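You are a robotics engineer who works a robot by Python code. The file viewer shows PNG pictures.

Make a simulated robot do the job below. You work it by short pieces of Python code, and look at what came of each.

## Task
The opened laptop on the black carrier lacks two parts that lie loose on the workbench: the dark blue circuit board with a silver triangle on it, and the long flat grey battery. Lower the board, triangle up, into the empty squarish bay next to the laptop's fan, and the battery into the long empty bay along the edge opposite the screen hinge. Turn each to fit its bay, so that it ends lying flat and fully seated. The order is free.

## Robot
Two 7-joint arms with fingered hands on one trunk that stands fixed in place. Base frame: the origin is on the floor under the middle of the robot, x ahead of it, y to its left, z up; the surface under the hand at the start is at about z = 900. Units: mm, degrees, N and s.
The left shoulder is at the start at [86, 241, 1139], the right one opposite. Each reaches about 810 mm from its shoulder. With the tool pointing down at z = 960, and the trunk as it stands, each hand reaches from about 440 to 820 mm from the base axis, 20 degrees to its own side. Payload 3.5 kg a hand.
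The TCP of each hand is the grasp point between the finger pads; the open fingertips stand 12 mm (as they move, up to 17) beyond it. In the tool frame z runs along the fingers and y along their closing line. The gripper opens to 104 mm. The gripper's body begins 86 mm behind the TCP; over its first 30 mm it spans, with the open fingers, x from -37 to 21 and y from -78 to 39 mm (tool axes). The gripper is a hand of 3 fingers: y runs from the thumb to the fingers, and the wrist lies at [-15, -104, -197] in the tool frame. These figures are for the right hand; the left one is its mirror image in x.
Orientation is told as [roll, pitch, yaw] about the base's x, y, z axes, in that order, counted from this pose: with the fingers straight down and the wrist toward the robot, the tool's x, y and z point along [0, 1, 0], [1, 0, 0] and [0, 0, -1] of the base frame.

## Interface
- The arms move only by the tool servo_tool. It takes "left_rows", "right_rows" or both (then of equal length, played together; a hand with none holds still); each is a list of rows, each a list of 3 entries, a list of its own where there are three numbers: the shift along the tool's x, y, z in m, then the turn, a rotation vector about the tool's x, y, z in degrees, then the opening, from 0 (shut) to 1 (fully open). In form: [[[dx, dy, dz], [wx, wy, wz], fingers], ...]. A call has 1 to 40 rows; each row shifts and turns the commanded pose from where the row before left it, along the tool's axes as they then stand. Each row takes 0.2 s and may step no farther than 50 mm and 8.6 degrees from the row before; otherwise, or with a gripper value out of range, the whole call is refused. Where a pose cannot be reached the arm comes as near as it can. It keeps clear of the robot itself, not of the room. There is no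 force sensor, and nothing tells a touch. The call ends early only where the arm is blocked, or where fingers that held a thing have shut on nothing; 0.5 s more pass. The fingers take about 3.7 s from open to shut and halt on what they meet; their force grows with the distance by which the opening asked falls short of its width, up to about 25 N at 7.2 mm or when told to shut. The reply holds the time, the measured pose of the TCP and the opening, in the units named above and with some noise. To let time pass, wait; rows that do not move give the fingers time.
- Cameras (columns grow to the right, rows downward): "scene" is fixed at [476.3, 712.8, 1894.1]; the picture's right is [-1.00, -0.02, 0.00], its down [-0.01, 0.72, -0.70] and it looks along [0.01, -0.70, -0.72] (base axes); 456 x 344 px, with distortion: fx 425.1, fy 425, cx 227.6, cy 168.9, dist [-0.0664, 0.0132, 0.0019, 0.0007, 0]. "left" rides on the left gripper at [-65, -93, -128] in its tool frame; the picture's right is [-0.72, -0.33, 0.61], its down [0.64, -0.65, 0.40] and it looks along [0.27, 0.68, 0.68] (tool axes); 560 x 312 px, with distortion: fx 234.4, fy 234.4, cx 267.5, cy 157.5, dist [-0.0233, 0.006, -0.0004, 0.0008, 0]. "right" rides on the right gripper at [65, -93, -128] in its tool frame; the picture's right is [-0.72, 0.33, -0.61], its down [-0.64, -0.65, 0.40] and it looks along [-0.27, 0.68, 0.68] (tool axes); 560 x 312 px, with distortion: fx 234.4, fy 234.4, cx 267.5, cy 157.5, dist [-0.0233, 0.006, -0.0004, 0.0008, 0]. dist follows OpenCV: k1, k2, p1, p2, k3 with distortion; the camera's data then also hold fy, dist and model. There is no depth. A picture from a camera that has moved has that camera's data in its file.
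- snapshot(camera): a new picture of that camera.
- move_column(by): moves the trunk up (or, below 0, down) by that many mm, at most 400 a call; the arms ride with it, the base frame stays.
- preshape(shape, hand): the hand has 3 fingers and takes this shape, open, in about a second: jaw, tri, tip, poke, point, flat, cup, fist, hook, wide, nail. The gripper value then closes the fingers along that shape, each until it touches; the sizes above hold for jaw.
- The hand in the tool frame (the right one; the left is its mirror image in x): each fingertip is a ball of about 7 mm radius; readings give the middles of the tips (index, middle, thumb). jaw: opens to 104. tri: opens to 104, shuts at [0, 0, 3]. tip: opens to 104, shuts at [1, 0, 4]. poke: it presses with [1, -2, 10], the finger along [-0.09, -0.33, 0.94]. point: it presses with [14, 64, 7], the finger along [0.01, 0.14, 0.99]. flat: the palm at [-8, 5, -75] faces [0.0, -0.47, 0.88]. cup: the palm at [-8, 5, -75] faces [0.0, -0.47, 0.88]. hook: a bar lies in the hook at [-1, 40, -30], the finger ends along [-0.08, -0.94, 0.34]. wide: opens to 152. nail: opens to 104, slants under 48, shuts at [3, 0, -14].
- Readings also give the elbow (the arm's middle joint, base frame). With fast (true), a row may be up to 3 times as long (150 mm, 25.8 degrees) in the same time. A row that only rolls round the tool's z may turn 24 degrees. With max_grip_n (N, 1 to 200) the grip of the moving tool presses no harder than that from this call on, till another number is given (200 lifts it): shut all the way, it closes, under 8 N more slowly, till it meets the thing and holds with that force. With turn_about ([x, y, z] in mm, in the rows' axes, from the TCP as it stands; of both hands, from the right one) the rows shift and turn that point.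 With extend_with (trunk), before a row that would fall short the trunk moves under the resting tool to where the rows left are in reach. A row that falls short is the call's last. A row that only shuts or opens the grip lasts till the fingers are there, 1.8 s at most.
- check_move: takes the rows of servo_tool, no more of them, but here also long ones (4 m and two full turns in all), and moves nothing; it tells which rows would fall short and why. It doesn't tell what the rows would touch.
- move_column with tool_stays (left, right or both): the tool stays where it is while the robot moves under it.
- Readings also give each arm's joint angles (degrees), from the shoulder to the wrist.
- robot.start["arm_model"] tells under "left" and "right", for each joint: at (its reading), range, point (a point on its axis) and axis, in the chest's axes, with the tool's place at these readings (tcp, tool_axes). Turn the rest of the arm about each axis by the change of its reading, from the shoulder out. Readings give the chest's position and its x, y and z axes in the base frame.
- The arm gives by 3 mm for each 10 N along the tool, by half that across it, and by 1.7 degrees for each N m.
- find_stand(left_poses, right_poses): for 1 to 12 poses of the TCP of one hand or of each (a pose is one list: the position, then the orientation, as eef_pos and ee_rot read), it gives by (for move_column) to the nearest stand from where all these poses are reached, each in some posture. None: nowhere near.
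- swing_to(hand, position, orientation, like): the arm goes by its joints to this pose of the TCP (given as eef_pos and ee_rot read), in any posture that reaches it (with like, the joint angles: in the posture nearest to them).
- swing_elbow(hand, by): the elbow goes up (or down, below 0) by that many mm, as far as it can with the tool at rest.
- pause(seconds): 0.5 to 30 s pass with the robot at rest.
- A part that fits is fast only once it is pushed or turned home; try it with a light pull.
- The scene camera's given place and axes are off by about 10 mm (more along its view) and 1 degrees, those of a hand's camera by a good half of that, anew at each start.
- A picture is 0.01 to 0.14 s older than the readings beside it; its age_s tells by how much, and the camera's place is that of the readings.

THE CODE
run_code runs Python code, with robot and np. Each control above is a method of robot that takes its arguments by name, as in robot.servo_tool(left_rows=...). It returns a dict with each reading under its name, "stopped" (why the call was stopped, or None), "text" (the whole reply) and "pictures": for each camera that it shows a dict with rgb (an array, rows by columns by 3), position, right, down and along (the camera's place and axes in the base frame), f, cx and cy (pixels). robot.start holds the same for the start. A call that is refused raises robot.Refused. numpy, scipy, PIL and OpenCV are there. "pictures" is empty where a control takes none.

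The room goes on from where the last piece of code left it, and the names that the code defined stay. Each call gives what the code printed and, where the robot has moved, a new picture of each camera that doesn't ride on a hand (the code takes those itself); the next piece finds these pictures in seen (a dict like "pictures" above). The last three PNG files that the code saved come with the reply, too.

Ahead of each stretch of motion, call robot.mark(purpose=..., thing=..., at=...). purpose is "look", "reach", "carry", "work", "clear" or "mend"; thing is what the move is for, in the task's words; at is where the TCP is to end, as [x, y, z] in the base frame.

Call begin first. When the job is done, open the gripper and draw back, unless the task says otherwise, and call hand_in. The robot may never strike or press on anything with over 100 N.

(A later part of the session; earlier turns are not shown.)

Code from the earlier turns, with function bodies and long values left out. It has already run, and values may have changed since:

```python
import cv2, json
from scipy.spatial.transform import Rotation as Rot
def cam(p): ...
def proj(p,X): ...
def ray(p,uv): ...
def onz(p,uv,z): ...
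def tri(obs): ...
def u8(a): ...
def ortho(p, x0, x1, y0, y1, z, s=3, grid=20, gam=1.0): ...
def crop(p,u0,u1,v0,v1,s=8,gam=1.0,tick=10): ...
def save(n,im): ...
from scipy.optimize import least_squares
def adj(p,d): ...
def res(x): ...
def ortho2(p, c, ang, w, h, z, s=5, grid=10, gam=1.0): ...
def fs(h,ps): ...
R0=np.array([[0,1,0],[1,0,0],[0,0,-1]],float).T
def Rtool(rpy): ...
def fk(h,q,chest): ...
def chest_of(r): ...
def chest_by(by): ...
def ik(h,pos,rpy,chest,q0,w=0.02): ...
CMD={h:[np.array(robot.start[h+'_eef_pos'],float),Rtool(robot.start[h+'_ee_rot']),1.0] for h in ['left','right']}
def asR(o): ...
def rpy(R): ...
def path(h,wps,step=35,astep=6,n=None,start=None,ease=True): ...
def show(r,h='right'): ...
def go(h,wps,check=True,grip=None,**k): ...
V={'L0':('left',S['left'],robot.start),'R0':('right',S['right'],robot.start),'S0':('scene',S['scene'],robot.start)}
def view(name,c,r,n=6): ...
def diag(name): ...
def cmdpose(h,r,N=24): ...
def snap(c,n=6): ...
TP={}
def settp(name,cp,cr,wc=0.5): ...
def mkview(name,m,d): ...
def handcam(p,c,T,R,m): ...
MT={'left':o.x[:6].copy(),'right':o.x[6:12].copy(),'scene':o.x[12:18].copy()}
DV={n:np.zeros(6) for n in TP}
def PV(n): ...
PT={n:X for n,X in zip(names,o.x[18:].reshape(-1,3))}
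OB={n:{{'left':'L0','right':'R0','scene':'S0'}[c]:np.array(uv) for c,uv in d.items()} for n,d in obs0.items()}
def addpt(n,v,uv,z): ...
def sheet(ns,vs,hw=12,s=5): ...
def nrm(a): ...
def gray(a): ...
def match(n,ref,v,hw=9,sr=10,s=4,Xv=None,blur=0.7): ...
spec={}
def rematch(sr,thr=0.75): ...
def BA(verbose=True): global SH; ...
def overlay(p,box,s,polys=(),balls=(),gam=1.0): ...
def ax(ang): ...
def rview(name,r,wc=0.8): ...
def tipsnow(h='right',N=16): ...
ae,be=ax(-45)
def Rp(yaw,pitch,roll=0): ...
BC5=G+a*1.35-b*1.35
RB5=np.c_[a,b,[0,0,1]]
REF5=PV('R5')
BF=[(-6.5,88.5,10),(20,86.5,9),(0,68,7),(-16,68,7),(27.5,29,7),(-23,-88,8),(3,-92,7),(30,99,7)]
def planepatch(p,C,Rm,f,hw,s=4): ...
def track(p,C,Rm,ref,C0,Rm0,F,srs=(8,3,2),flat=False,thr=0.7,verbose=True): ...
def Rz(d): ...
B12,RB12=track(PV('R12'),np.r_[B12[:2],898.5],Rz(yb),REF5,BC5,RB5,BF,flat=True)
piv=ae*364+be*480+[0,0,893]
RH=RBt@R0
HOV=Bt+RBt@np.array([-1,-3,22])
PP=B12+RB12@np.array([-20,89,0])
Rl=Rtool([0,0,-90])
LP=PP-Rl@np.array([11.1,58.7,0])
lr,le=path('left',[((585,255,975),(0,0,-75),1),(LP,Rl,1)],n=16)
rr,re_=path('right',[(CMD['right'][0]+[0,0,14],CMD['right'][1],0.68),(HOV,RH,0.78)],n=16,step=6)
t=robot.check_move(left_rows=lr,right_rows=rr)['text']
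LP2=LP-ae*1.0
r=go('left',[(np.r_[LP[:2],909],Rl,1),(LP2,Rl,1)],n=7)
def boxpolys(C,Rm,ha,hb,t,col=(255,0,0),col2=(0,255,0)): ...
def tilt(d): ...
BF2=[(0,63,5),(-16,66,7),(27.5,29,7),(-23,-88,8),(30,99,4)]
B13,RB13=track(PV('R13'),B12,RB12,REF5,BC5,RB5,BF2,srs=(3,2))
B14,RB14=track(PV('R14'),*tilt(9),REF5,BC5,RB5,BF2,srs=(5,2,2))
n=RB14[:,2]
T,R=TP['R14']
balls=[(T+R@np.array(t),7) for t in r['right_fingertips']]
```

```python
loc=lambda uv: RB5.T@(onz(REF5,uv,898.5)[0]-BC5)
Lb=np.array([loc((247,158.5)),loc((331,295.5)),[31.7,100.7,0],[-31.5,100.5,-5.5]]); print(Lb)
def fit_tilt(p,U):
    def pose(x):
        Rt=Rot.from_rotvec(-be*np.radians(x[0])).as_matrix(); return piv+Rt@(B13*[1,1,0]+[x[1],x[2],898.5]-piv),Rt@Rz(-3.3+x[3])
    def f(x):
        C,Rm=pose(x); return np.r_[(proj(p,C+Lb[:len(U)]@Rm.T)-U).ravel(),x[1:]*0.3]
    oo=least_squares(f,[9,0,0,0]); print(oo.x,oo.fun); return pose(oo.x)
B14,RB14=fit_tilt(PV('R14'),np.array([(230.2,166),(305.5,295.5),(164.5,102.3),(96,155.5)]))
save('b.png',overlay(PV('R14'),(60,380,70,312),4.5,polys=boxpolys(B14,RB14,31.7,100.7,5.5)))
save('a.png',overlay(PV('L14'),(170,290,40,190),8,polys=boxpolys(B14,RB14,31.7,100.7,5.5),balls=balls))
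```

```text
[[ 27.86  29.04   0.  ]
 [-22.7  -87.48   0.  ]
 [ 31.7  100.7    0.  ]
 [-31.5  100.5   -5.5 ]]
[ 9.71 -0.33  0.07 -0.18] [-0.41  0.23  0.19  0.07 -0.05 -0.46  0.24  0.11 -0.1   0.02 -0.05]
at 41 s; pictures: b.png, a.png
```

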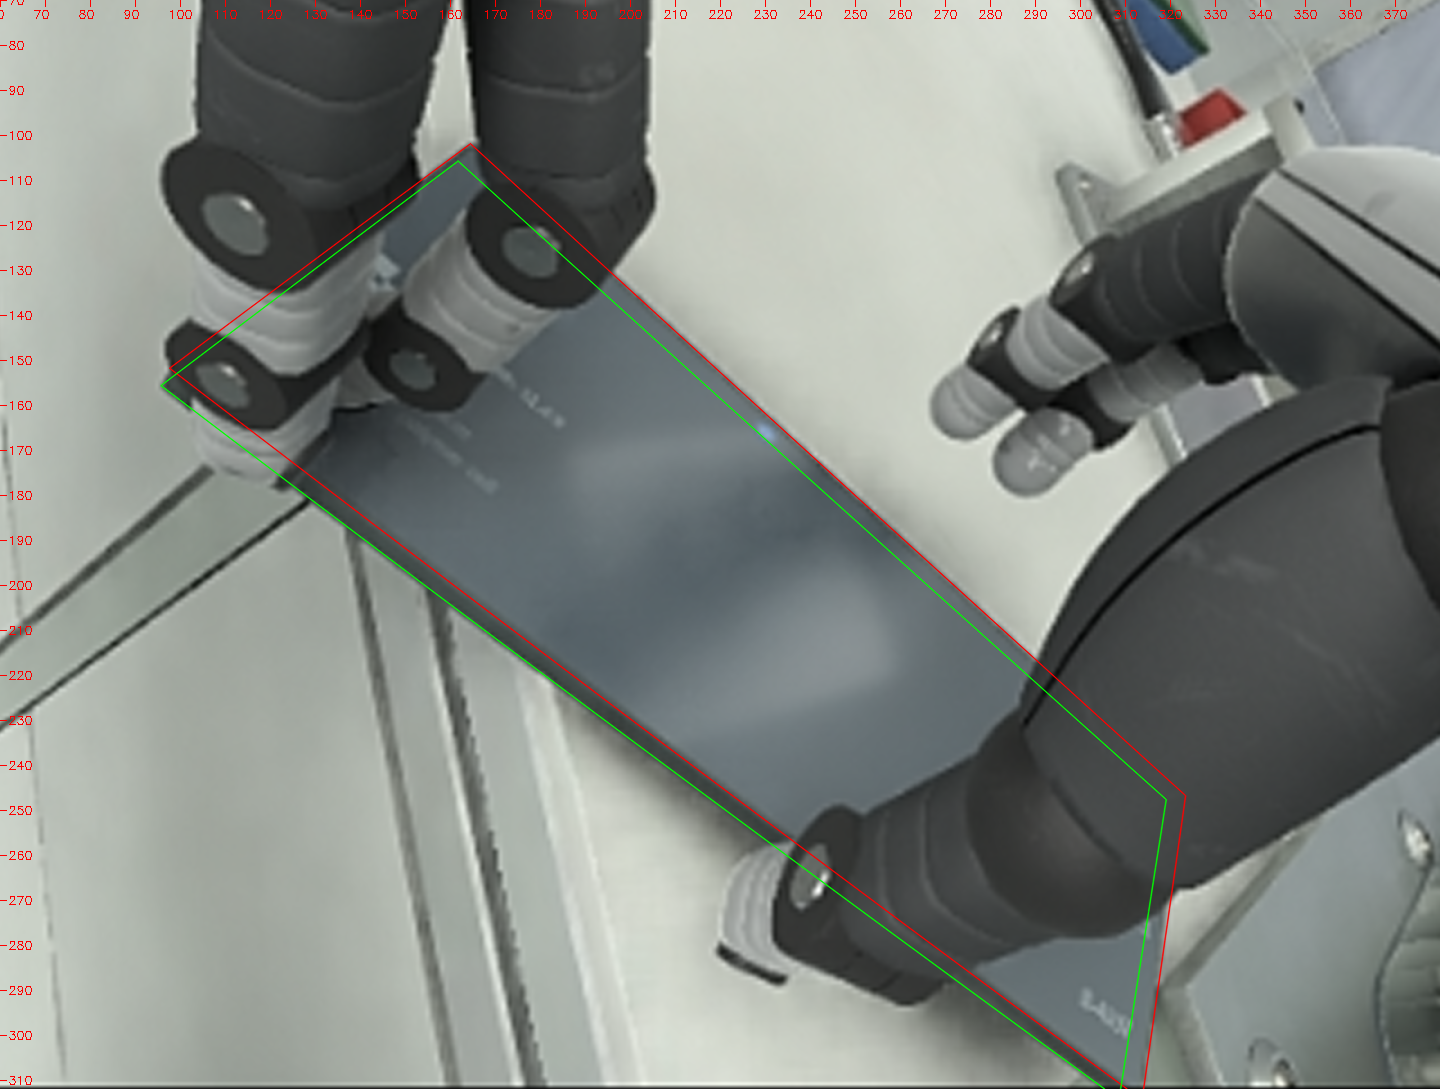

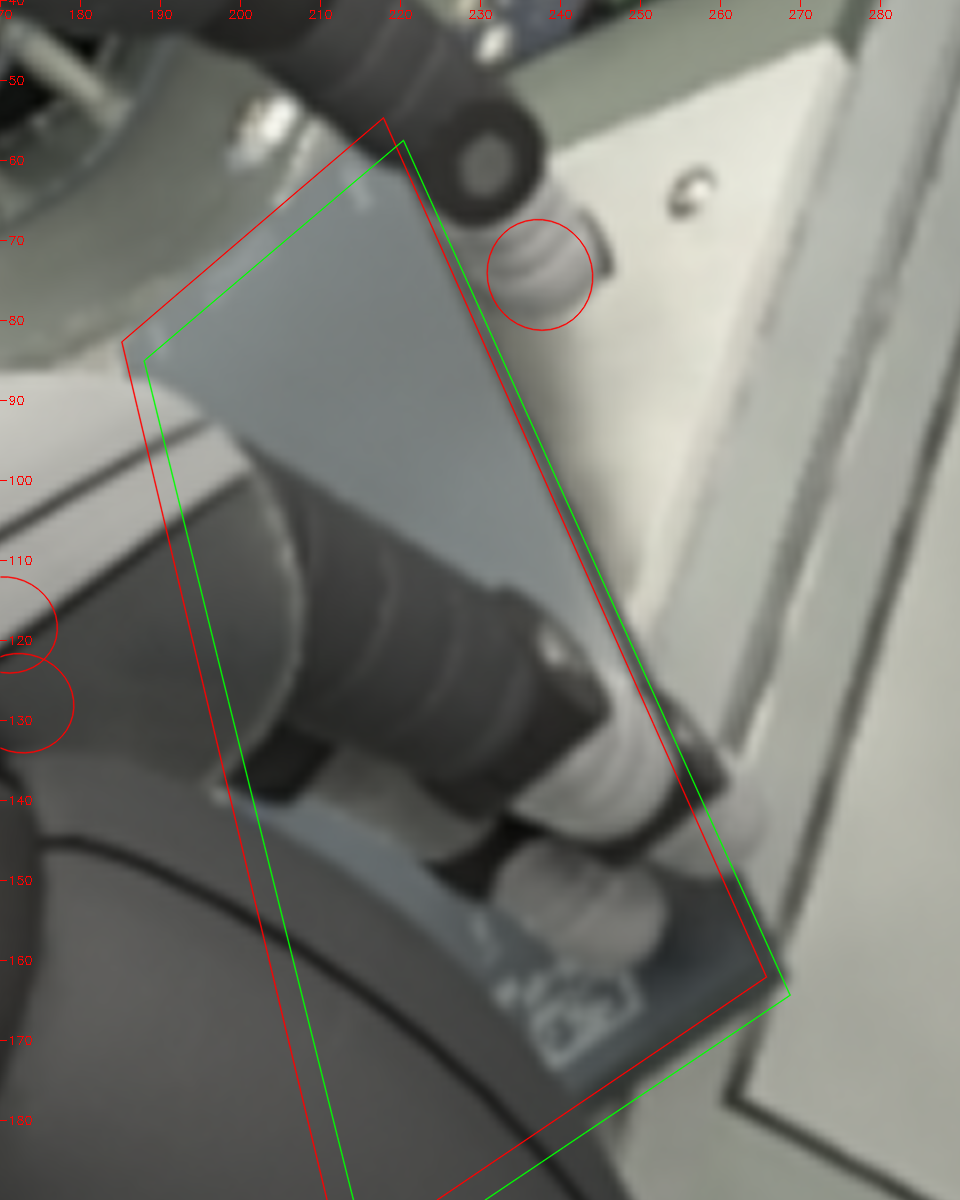

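```python
Rt=Rot.from_rotvec(-be*np.radians(4.3)).as_matrix(); Bt=piv+Rt@(B14-piv); RBt=Rt@RB14; RH=RBt@R0
GR=Bt+RBt@np.array([-0.7,-2,0.7]); LP3=LP2-ae*0.5-[0,0,2.3]
lr,le=path('left',[(LP3,Rl,1)],n=2); rr,re_=path('right',[(Bt+RBt@np.array([-0.7,-2,12]),RH,0.71),(GR,RH,0.71)],n=7,step=6)
lr+=[[[0,0,0],[0,0,0],1]]*5
t=robot.check_move(left_rows=lr,right_rows=rr)['text']; print(t)
if 'every row' in t:
    robot.mark(purpose='reach',thing='battery',at=GR.round(1).tolist())
    r=robot.servo_tool(left_rows=lr,right_rows=rr); CMD['left']=le; CMD['right']=re_; show(r); show(r,'left')
    rview('R15',r,0.6); view('L15','left',r); settp('L15',CMD['left'][0],CMD['left'][1],wc=0); DV['L15']=np.zeros(6)
    save('b.png',overlay(PV('R15'),(60,380,60,312),4.5,polys=boxpolys(Bt,RBt,31.7,100.7,5.5)))
    save('a.png',crop(PV('L15'),170,290,40,190,8))
```

```text
every row is in reach
left fingertips at the last pose, as now bent (base frame): [[601.0, 144.0, 897.0], [618.0, 143.0, 896.0], [607.0, 261.0, 898.0]]
right fingertips at the last pose, as now bent (base frame): [[679.0, 55.0, 914.0], [678.0, 38.0, 917.0], [585.0, 53.0, 899.0]]
stopped None t 42.9 right [632.6, 52.8, 911.9] [-9.2, -10.6, -2.5] w 74.4 tips [[6.2, 43.6, 4.2], [-11.2, 43.8, 4.2], [0.2, -45.1, 3.3]] 
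  q [124.0, -2.8, -92.3, 79.4, 56.8, -93.0, 80.8] elbow [425.1, -197.5, 1082.3] chest [118.3, 0.3, 1013.1]
stopped None t 42.9 left [607.1, 200.6, 902.7] [0.1, -0.5, -90.0] w 103.0 tips [[-6.5, 58.1, 3.1], [10.9, 59.2, 3.5], [0.7, -59.1, 1.7]] 
  q [95.0, 34.8, -43.8, 74.4, 98.4, -100.2, -50.2] elbow [394.4, 397.9, 964.1] chest [118.3, 0.3, 1013.1]
R15 cmd [630.79  52.21 910.65] fk [631.99  52.33 912.89] [ -9.2  -10.47  -2.48]
at 43 s; pictures: scene, b.png, a.png
```

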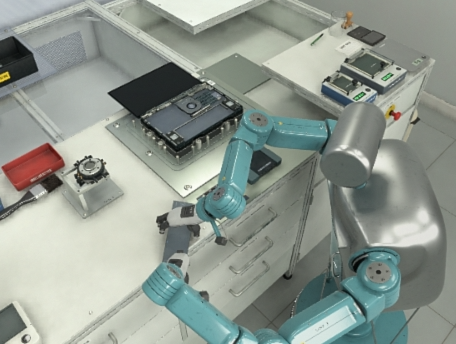

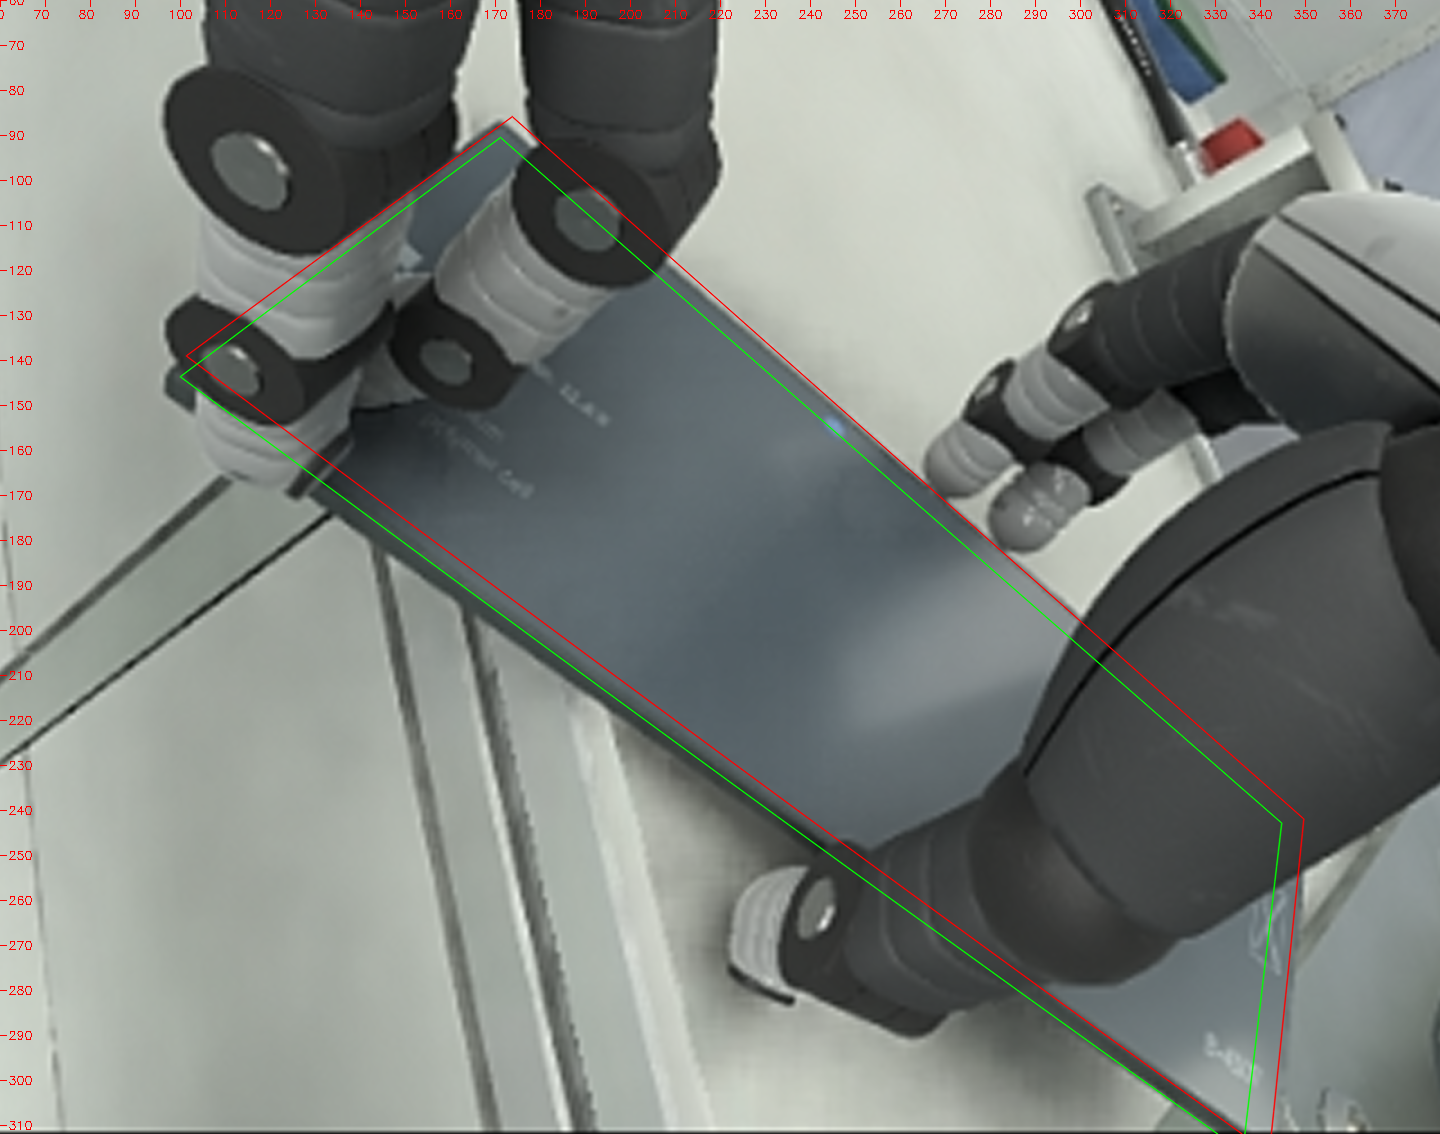

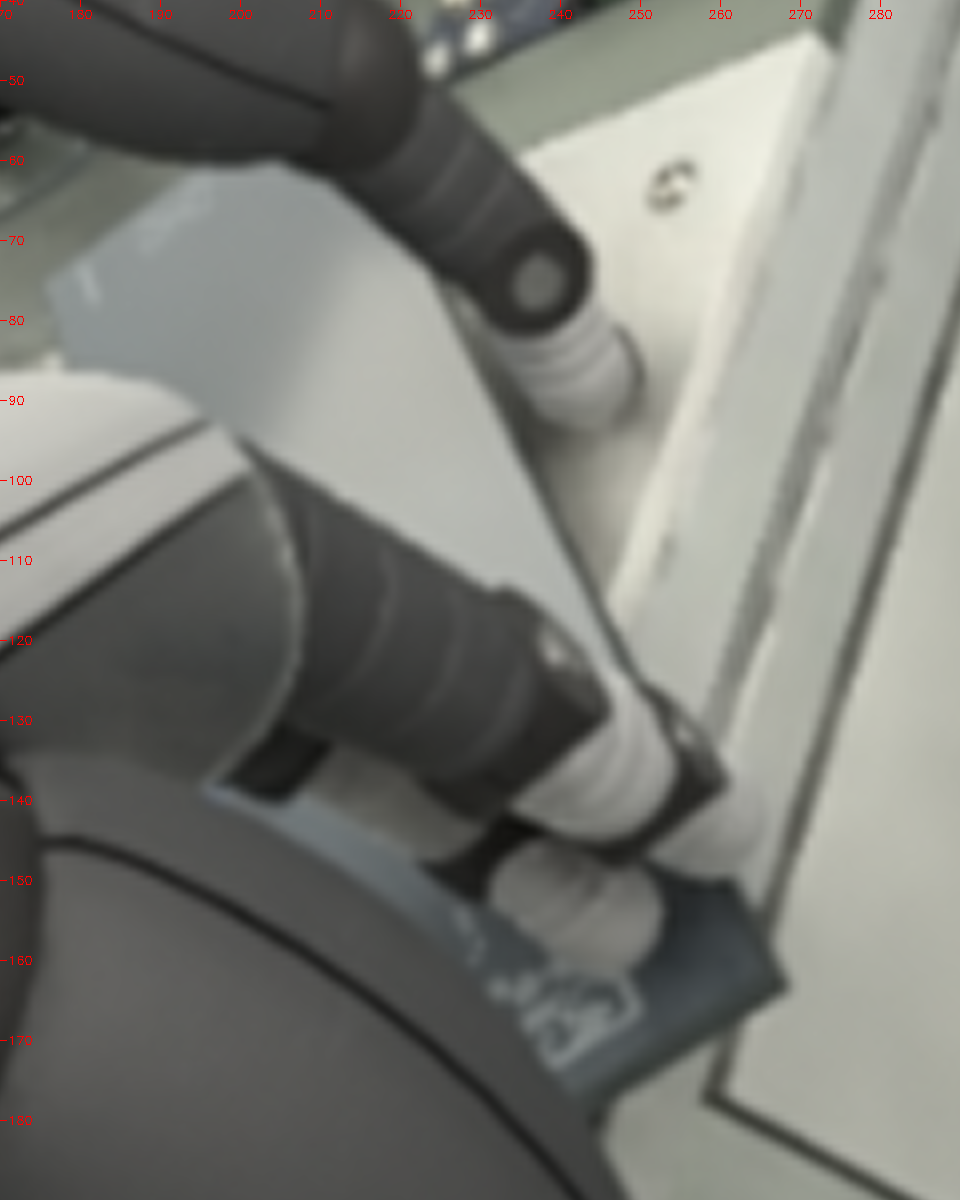

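```python
def pnp(p,C,Rm,L,U):
    def fr(x): return np.r_[(proj(p,C+x[:3]+L@(Rot.from_rotvec(np.radians(x[3:])).as_matrix()@Rm).T)-U).ravel(),x*0.01]
    oo=least_squares(fr,np.zeros(6)); print(oo.fun[:-6]); return C+oo.x[:3],Rot.from_rotvec(np.radians(oo.x[3:])).as_matrix()@Rm
def intool(p,C,Rm):
    print('in tool',p['R'].T@(C-p['T']),'rel yaw,pitch,roll',Rot.from_matrix((p['R']@R0.T).T@Rm).as_euler('ZYX',degrees=True)); return p['R'].T@(C-p['T']),p['R'].T@Rm
settp('R15',CMD['right'][0],CMD['right'][1],wc=0)
U=np.array([(245.3,154.8),(333.5,295.5),(171.3,86.8),(96.5,147)])
B15,RB15=pnp(PV('R15'),Bt,RBt,Lb,U); intool(PV('R15'),B15,RB15)
intool(PV('R15'),*fit_tilt(PV('R15'),U)); intool(REF5,BC5,RB5)
```

```text
[-0.2   0.16  0.05  0.19 -0.49 -0.41  0.49  0.07]
in tool [ 2.58 -1.07  0.88] rel yaw,pitch,roll [ 0.51 -1.43 -1.01]
[15.65 -0.09  0.74  0.27] [-0.5   0.16  0.27  0.18 -0.61  0.01  0.61 -0.19 -0.03  0.22  0.08]
in tool [ 2.74 -0.92  1.06] rel yaw,pitch,roll [ 0.35 -1.12 -1.31]
in tool [-1.32  1.58  5.58] rel yaw,pitch,roll [-0.03  0.02  0.02]
at 43 s; pictures: none, as the robot has not moved
```

```python
RH2=Rot.from_rotvec(-be*np.radians(1.3)).as_matrix()@RH; GR2=GR+RBt@np.array([-0.8,1.0,0.8])
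robot.mark(purpose='reach',thing='battery',at=GR2.round(1).tolist())
rows,end=path('right',[(GR2,RH2,0.71)],n=1)
r=robot.servo_tool(right_rows=rows+[[[0,0,0],[0,0,0],0.0]]*3,max_grip_n=16); end[2]=0.0; CMD['right']=end; show(r)
rview('R16',r,0.3)
if r['right_gripper_width']>60 and not r['stopped']:
    LU=LP3+[-8,10,22]
    robot.mark(purpose='clear',thing='battery',at=LU.round(1).tolist())
    r=go('left',[(LP3+[-1,1,8],Rl,1),(LU,Rl,1)],n=3); show(r)
    rview('R17',r,0.3)
    save('b.png',crop(PV('R17'),60,380,60,312,4.5))
save('a.png',crop(PV('R16'),60,380,60,312,4.5))
```

```text
stopped None t 44.6 right [630.8, 52.8, 911.8] [-10.2, -11.3, -2.2] w 58.6 tips [[5.7, 36.0, 4.0], [-11.5, 35.8, 3.6], [-1.2, -38.2, 3.0]] 
  q [124.2, -3.3, -92.8, 79.9, 56.2, -93.7, 81.2] elbow [425.1, -193.2, 1080.3] chest [118.5, 0.3, 1013.0]
R16 cmd [629.94  53.37 911.12] fk [630.1   53.09 912.45] [-10.17 -11.31  -2.24]
at 45 s; pictures: scene, a.png
```

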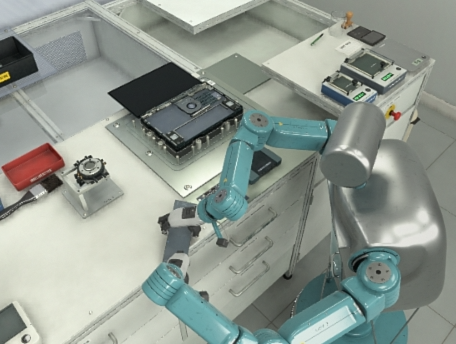

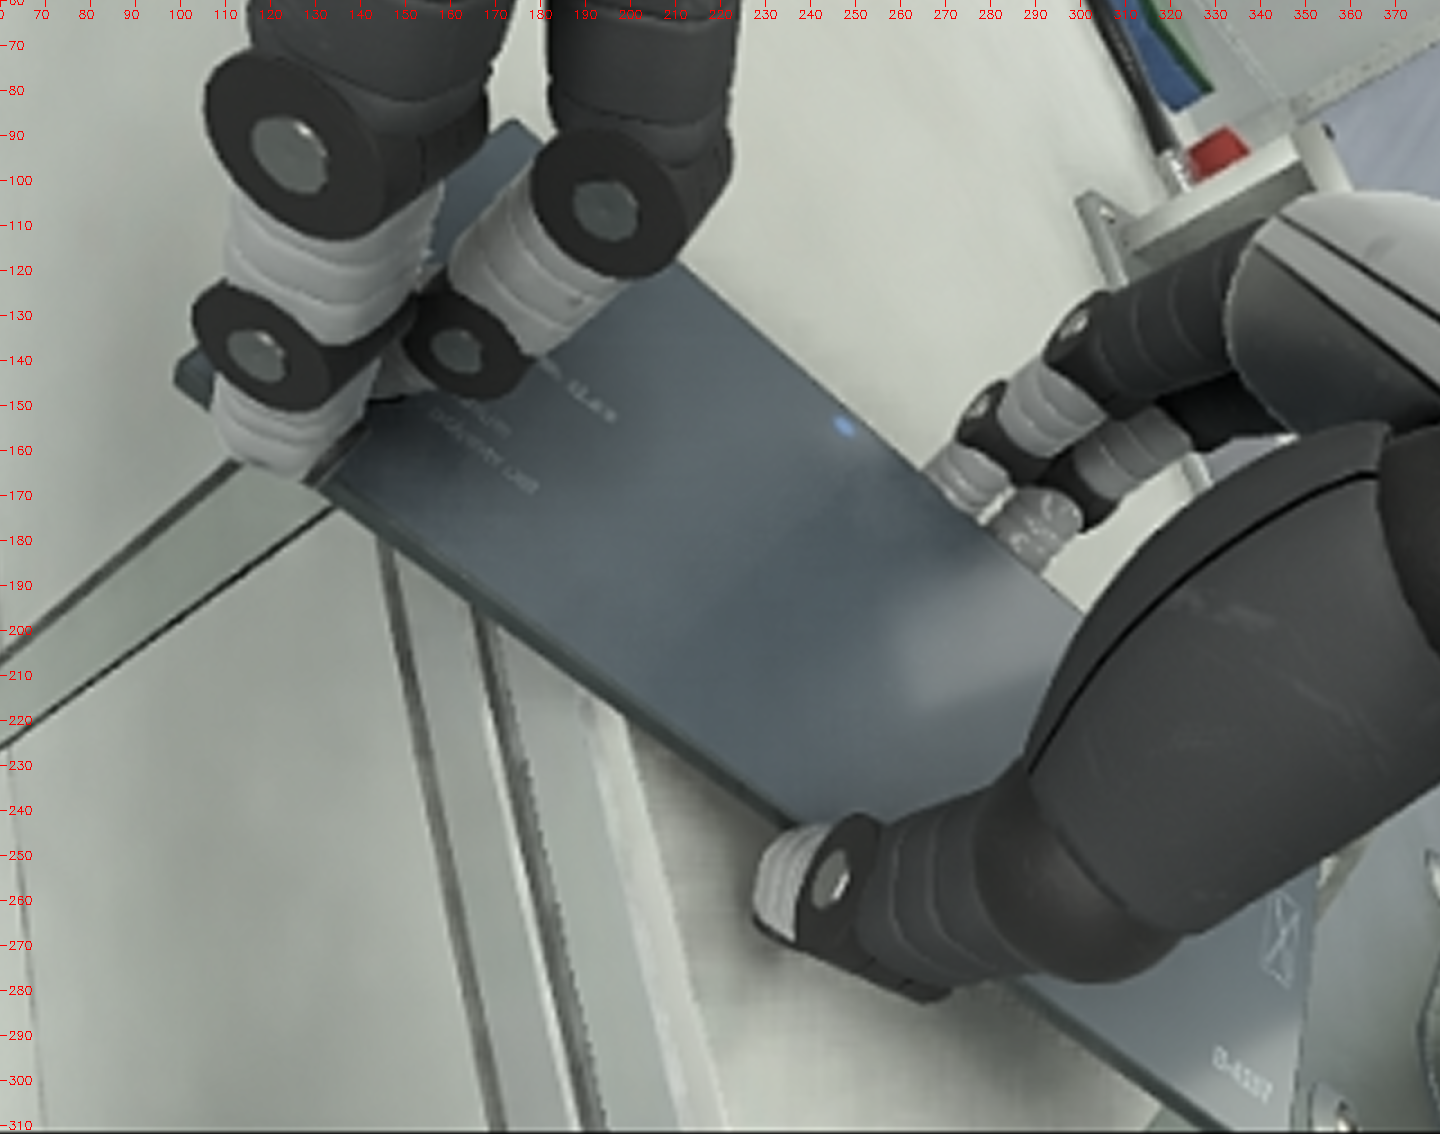

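```python
LU=np.array([560,265,975.])
W1=GR2+[0,0,22]+ae*14; RW1=Rot.from_rotvec(be*np.radians(7)).as_matrix()@RH2
lr,le=path('left',[(LP3+[-1,1,9],Rl,1),(LP3+[-8,12,30],Rl,1),(LU,(0,0,-80),1)],n=9)
rr,re_=path('right',[(GR2+[0,0,8],RH2,0),(W1,RW1,0)],n=6,step=8)
rr=[[[0,0,0],[0,0,0],0]]*3+rr
t=robot.check_move(left_rows=lr,right_rows=rr)['text']; print(t)
if 'every row' in t:
    robot.mark(purpose='carry',thing='battery',at=W1.round(1).tolist())
    r=robot.servo_tool(left_rows=lr,right_rows=rr); CMD['left']=le; CMD['right']=re_; show(r)
    rview('R17',r,0.3)
    p=PV('R17'); C,Rm=track(p,p['T']+p['R']@np.array([1.5,-0.5,0.8]),p['R']@R0.T,REF5,BC5,RB5,BF); IH=intool(p,C,Rm)
    save('b.png',overlay(p,(60,380,60,312),4.5,polys=boxpolys(C,Rm,31.7,100.7,0)))
```

```text
every row is in reach
left fingertips at the last pose, as now bent (base frame): [[564.0, 207.0, 972.0], [581.0, 209.0, 971.0], [549.0, 323.0, 973.0]]
right fingertips at the last pose, as now bent (base frame): [[677.0, 47.0, 932.0], [676.0, 30.0, 934.0], [602.0, 44.0, 926.0]]
stopped None t 46.9 right [641.1, 41.8, 931.6] [-5.4, -6.1, -3.2] w 57.8 tips [[5.7, 36.0, 4.0], [-11.5, 35.8, 3.6], [-0.8, -37.4, 2.8]] 
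  q [124.3, -0.4, -88.1, 76.1, 60.8, -91.8, 76.3] elbow [429.5, -210.1, 1087.4] chest [118.9, 0.3, 1013.3]
R17 cmd [639.84  43.47 933.12] fk [640.6   43.52 932.21] [-5.5  -6.08 -3.27]
track [639.5   45.75 932.68] yaw,pitch,roll [-3.19 -7.22 -8.08] rms 0.06 [0.99, 0.98, 0.94, 0.48, 0.97, 0.63, 0.96, 0.99]
in tool [ 2.49 -1.08 -0.68] rel yaw,pitch,roll [-0.07 -1.11 -2.6 ]
at 47 s; pictures: scene, b.png
```

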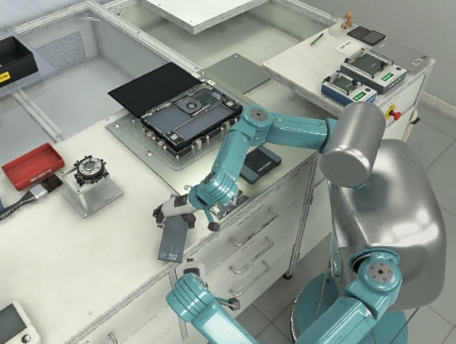

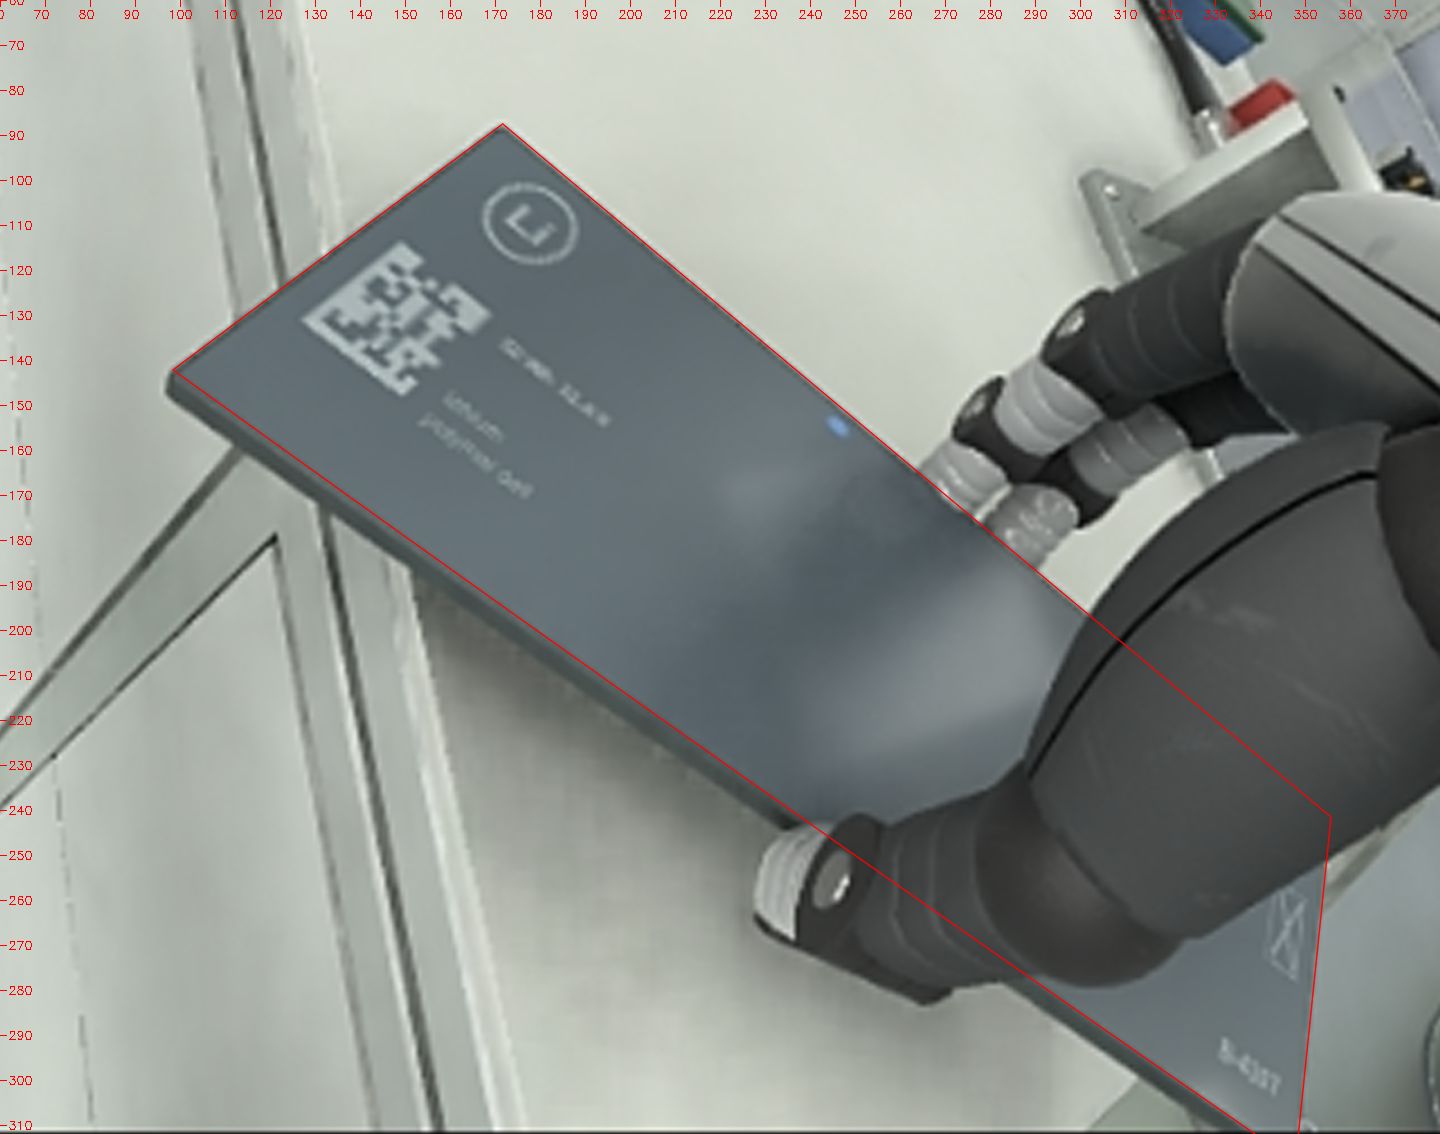

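```python
def tool_for(C,Rm,IH):
    R=Rm@IH[1].T; return C-R@IH[0],R
T1,R1=tool_for(np.array([589.5,-375.4,1000]),Rz(-45),IH)
Ta,Ra=tool_for(np.array([632,-70,1000]),Rz(-17),IH); Tb,Rb_=tool_for(np.array([603,-280,1018]),Rz(-40),IH)
robot.mark(purpose='carry',thing='battery',at=T1.round(1).tolist())
r=go('right',[(Ta,Ra,0),(Tb,Rb_,0),(T1,R1,0)],step=32)
if r:
    rview('R18',r,0.3); view('S18','scene',r)
    p=PV('R18'); C,Rm=track(p,p['T']+p['R']@IH[0],p['R']@IH[1],REF5,BC5,RB5,BF); IH=intool(p,C,Rm)
    save('b.png',overlay(p,(0,460,0,312),3.3,polys=boxpolys(C,Rm,31.7,100.7,0),gam=.75))
```

```text
stopped None t 51.0 right [588.1, -377.3, 1000.6] [2.4, 1.0, -45.1] w 58.2 tips [[5.7, 36.0, 4.0], [-9.6, 36.7, 4.2], [0.1, -38.0, 4.0]] 
  q [137.5, 58.7, -90.2, 99.6, 72.0, -104.4, 78.5] elbow [298.6, -482.1, 1088.9] chest [120.7, 1.5, 1012.9]
R18 cmd [ 588.52 -377.9   999.19] fk [ 589.78 -375.8  1000.25] [  2.34   1.11 -44.89]
track [ 590.43 -374.39 1000.41] yaw,pitch,roll [-45.14  -0.5   -0.08] rms 0.14 [0.95, 0.99, 0.87, 0.09, 0.01, 0.72, 0.95, -0.38]
in tool [ 2.65 -0.69 -0.28] rel yaw,pitch,roll [-0.12 -1.58 -2.49]
at 51 s; pictures: scene, b.png
```

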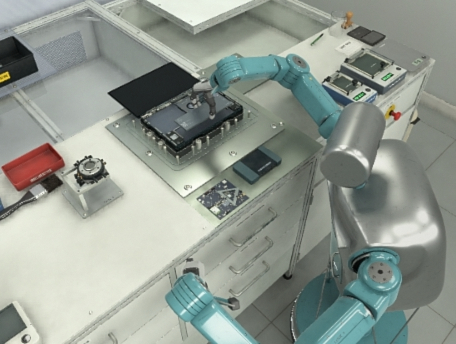

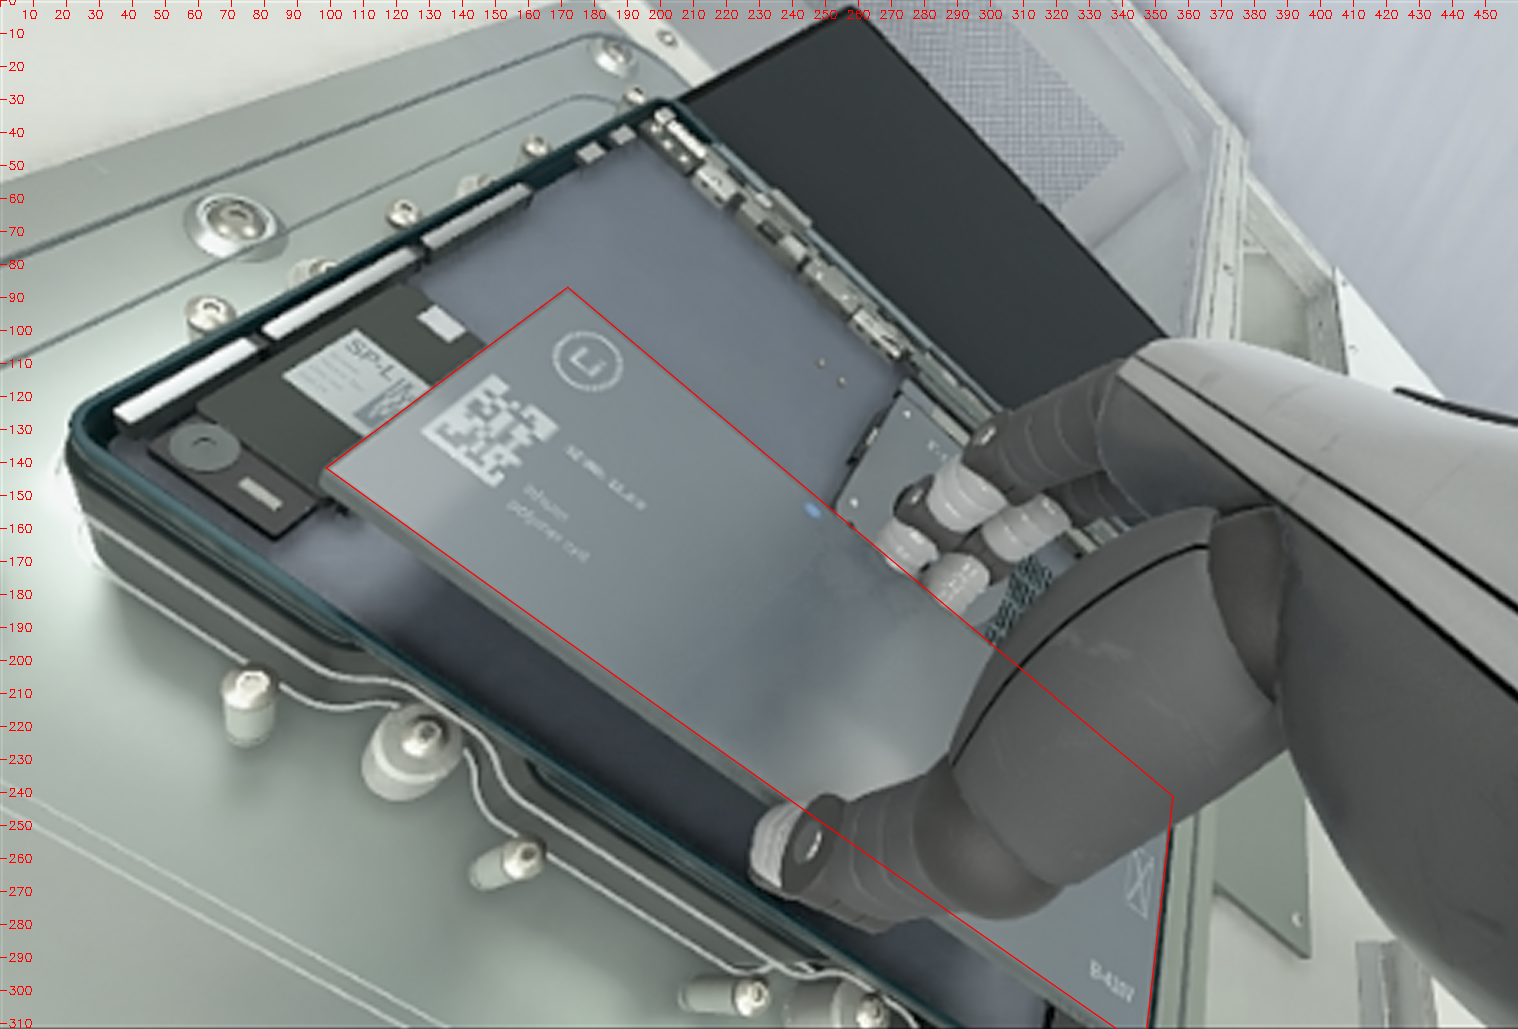

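```python
LC=np.array([632.2,-421.9,0])
def LP_(A,B,z): return LC+ae*A+be*B+np.array([0,0,z])
def toL(X): X=np.asarray(X); return np.stack([(X-LC)@ae,(X-LC)@be,X[...,2]],-1)
def lortho(v,a0,a1,b0,b1,z,s=8,gam=.7,grid=10,polys=()):
    p=PV(v) if isinstance(v,str) else v
    im=ortho2(p,LP_((a0+a1)/2,(b0+b1)/2,0),-45,b1-b0,a1-a0,z,s=s,grid=0,gam=gam)
    for A in np.arange(np.ceil(a0/grid)*grid,a1,grid):
        rr=int((a1-A)*s); cv2.putText(im,str(int(A)),(2,rr+4),0,.4,(255,255,0),1)
        for B in np.arange(np.ceil(b0/grid)*grid,b1,grid): cv2.drawMarker(im,(int((b1-B)*s),rr),(255,0,0),cv2.MARKER_CROSS,3,1)
    for B in np.arange(np.ceil(b0/grid)*grid,b1,grid): cv2.putText(im,str(int(B)),(int((b1-B)*s)-12,12),0,.4,(255,255,0),1)
    for P,col in polys:
        Q=toL(np.array(P)); cv2.polylines(im,[(np.c_[b1-Q[:,1],a1-Q[:,0]]*s*16).astype(np.int32)],False,col,1,cv2.LINE_AA,4)
    return im
addpt('disc','R18',(62,135.5),957); addpt('bar','R18',(78.8,149.5),957); addpt('sq','R18',(133.7,98),958.5); addpt('rl1','R18',(36,126),959); addpt('rl2','R18',(79,102.5),959); addpt('rl3','R18',(127,75),959); addpt('rl4','R18',(159.5,56.5),958)
addpt('q1','R18',(179.5,46),957); addpt('q2','R18',(188.7,40.5),957); addpt('fsc','R18',(258.7,152),958); addpt('lc1','R18',(85.5,113.3),958);addpt('lc2','R18',(107.7,99.7),958)
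addpt('n1','R18',(76,208.5),937); addpt('n2','R18',(158.7,260),937); addpt('n3','R18',(227.5,301.5),937); addpt('n4','R18',(129,222.5),941)
ns=['disc','bar','sq','rl1','rl2','rl3','rl4','q1','q2','fsc','lc1','lc2','n1','n2','n3','n4']
save('a.png',sheet(ns,['R18','R0','R1','R2','L0','S0'],9))
save('b.png',np.hstack([lortho(v,-110,100,80,160,958,s=5.5) for v in ['R18','R0','R1','L0']]))
```

```text
at 51 s; pictures: a.png, b.png
```

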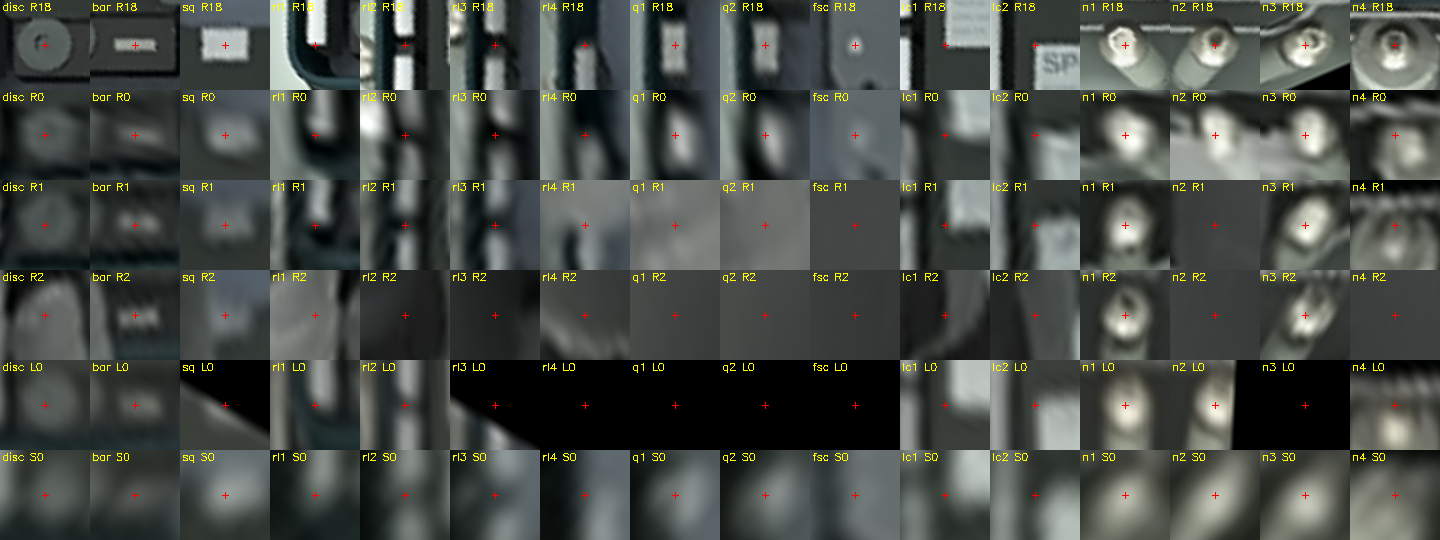

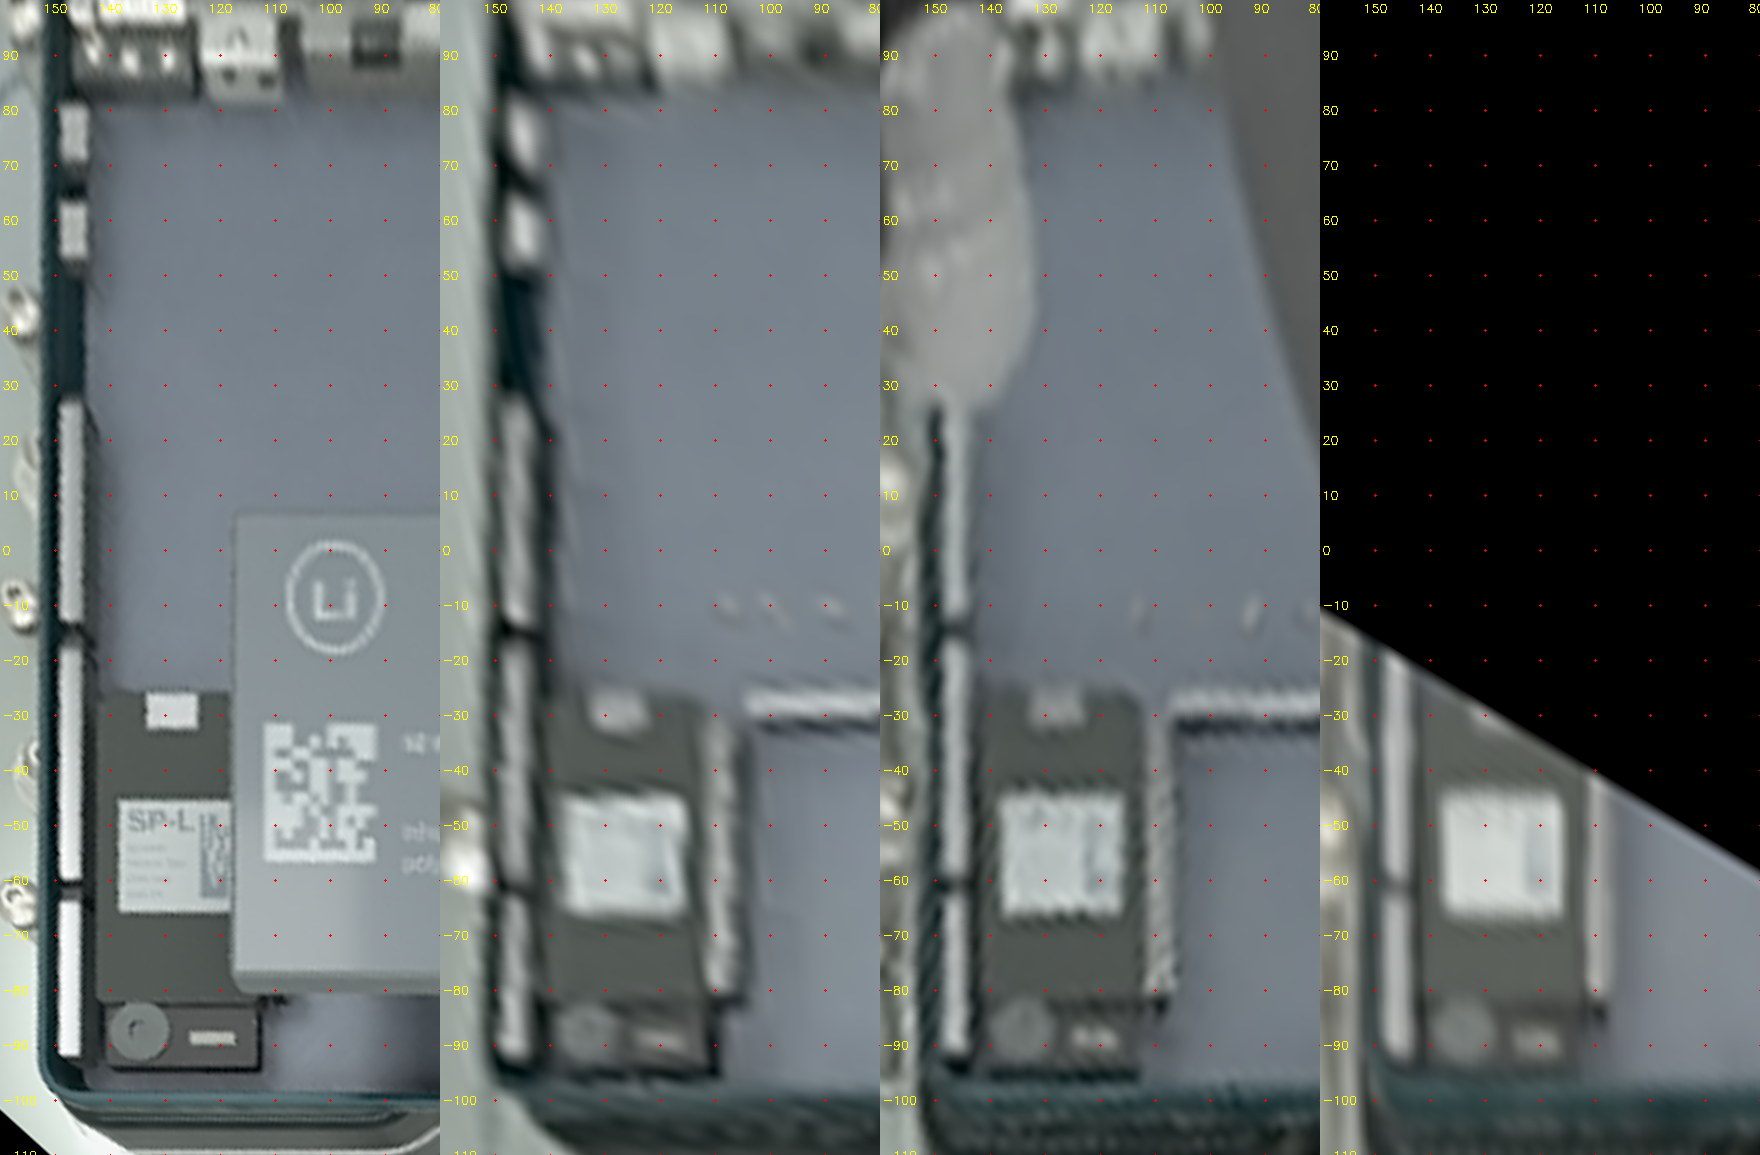

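```python
for n in ['n1','n2','n3','n4','rl4','fsc','q2']: OB.pop(n)
spec.update({'disc':('R18',['R0','R1','L0'],7),'bar':('R18',['R0','R1','R2','L0'],6),'sq':('R18',['R0','R1','R2'],7),'rl1':('R18',['R0','R1','L0'],4),'rl2':('R18',['R0','R1','L0'],4),'rl3':('R18',['R0','R1'],4),'q1':('R18',['R0'],5),'lc1':('R18',['R0','R1','L0'],6),'lc2':('R18',['R0','R1','L0'],6)})
# the battery's side of the grasp fixes the camera's place along its view a little better; keep the mount near the one the battery model was made with
MT_old={k:v.copy() for k,v in MT.items()}
rematch(3); BA(False); print(MT,DV['R18'],DV['R0'])
for n in ['disc','bar','sq','rl1','rl2','rl3','q1','lc1','lc2','lab1','lab2','fan']: print(n,toL(PT[n]),{v:(proj(PV(v),PT[n])-uv).round(1).tolist() for v,uv in OB[n].items()})
print([ (n,PT[n]) for n in ['blue','txt','qr','bA','t1']])
save('a.png',np.vstack([lortho(v,-105,-15,-150,160,958,s=5) for v in ['R0','R18']]))
save('b.png',np.vstack([lortho(v,-105,-15,-150,160,958,s=5) for v in ['R1','S3']]))
```

```text
{'left': array([-2.72,  0.82,  0.44,  0.75,  0.17, -0.05]), 'right': array([ 0.44, -2.7 , -0.89, -0.08, -0.25,  0.48]), 'scene': array([  1.15,   2.5 , -12.36,   1.38,   0.51,   0.51])} [-0.05 -0.16  0.05  0.   -0.    0.  ] [ 0.01 -0.23  0.15 -0.02 -0.04  0.03]
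disc [-86.3  134.32 956.33] {'R18': [-0.0, -0.0], 'R0': [0.1, 0.0], 'R1': [0.1, 0.1], 'L0': [-0.1, 0.1]}
bar [-87.37 121.2  955.88] {'R18': [0.1, 0.1], 'R0': [-0.0, 0.0], 'R1': [-0.0, 0.0], 'R2': [0.0, -0.3], 'L0': [-0.1, -0.0]}
sq [-28.06 128.43 956.72] {'R18': [-0.0, -0.1], 'R0': [0.0, 0.0], 'R1': [-0.2, -0.0], 'R2': [0.1, 0.2]}
rl1 [-91.25 146.85 957.83] {'R18': [-0.0, -0.0], 'R0': [0.1, 0.0], 'R1': [-0.1, 0.1], 'L0': [-0.1, -0.1]}
rl2 [-60.8  146.46 957.32] {'R18': [0.0, -0.0], 'R0': [-0.0, -0.1], 'R1': [-0.1, 0.0], 'L0': [0.0, 0.0]}
rl3 [-14.27 146.63 957.07] {'R18': [-0.0, -0.0], 'R0': [0.1, -0.0], 'R1': [-0.1, 0.1]}
q1 [ 61.46 146.66 955.65] {'R18': [-0.0, 0.0], 'R0': [0.1, -0.0]}
lc1 [-64.32 138.03 956.98] {'R18': [-0.0, 0.0], 'R0': [-0.0, 0.0], 'R1': [0.0, 0.0], 'L0': [-0.1, 0.0]}
lc2 [-44.66 137.79 957.31] {'R18': [0.0, -0.0], 'R0': [0.0, -0.1], 'R1': [-0.1, 0.1], 'L0': [0.1, 0.1]}
lab1 [-54.7  126.92 957.14] {'R0': [-0.1, 0.1], 'L0': [0.2, -0.0], 'R1': [0.0, 0.1], 'R2': [-0.0, -0.3], 'S0': [-0.2, 0.1]}
lab2 [ -52.89 -125.98  957.14] {'R0': [-0.0, 0.0], 'S0': [-0.1, -0.1]}
fan [ 30.53 -18.44 957.33] {'R0': [-0.0, 0.0], 'S0': [-0.0, -0.1]}
[('blue', array([720.06,  86.33, 897.68])), ('txt', array([646.04, -17.68, 897.67])), ('qr', array([697.34, 152.49, 898.58])), ('bA', array([597.95, -87.31, 894.59])), ('t1', array([ 527.55, -110.31,  899.51]))]
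at 51 s; pictures: a.png, b.png
```

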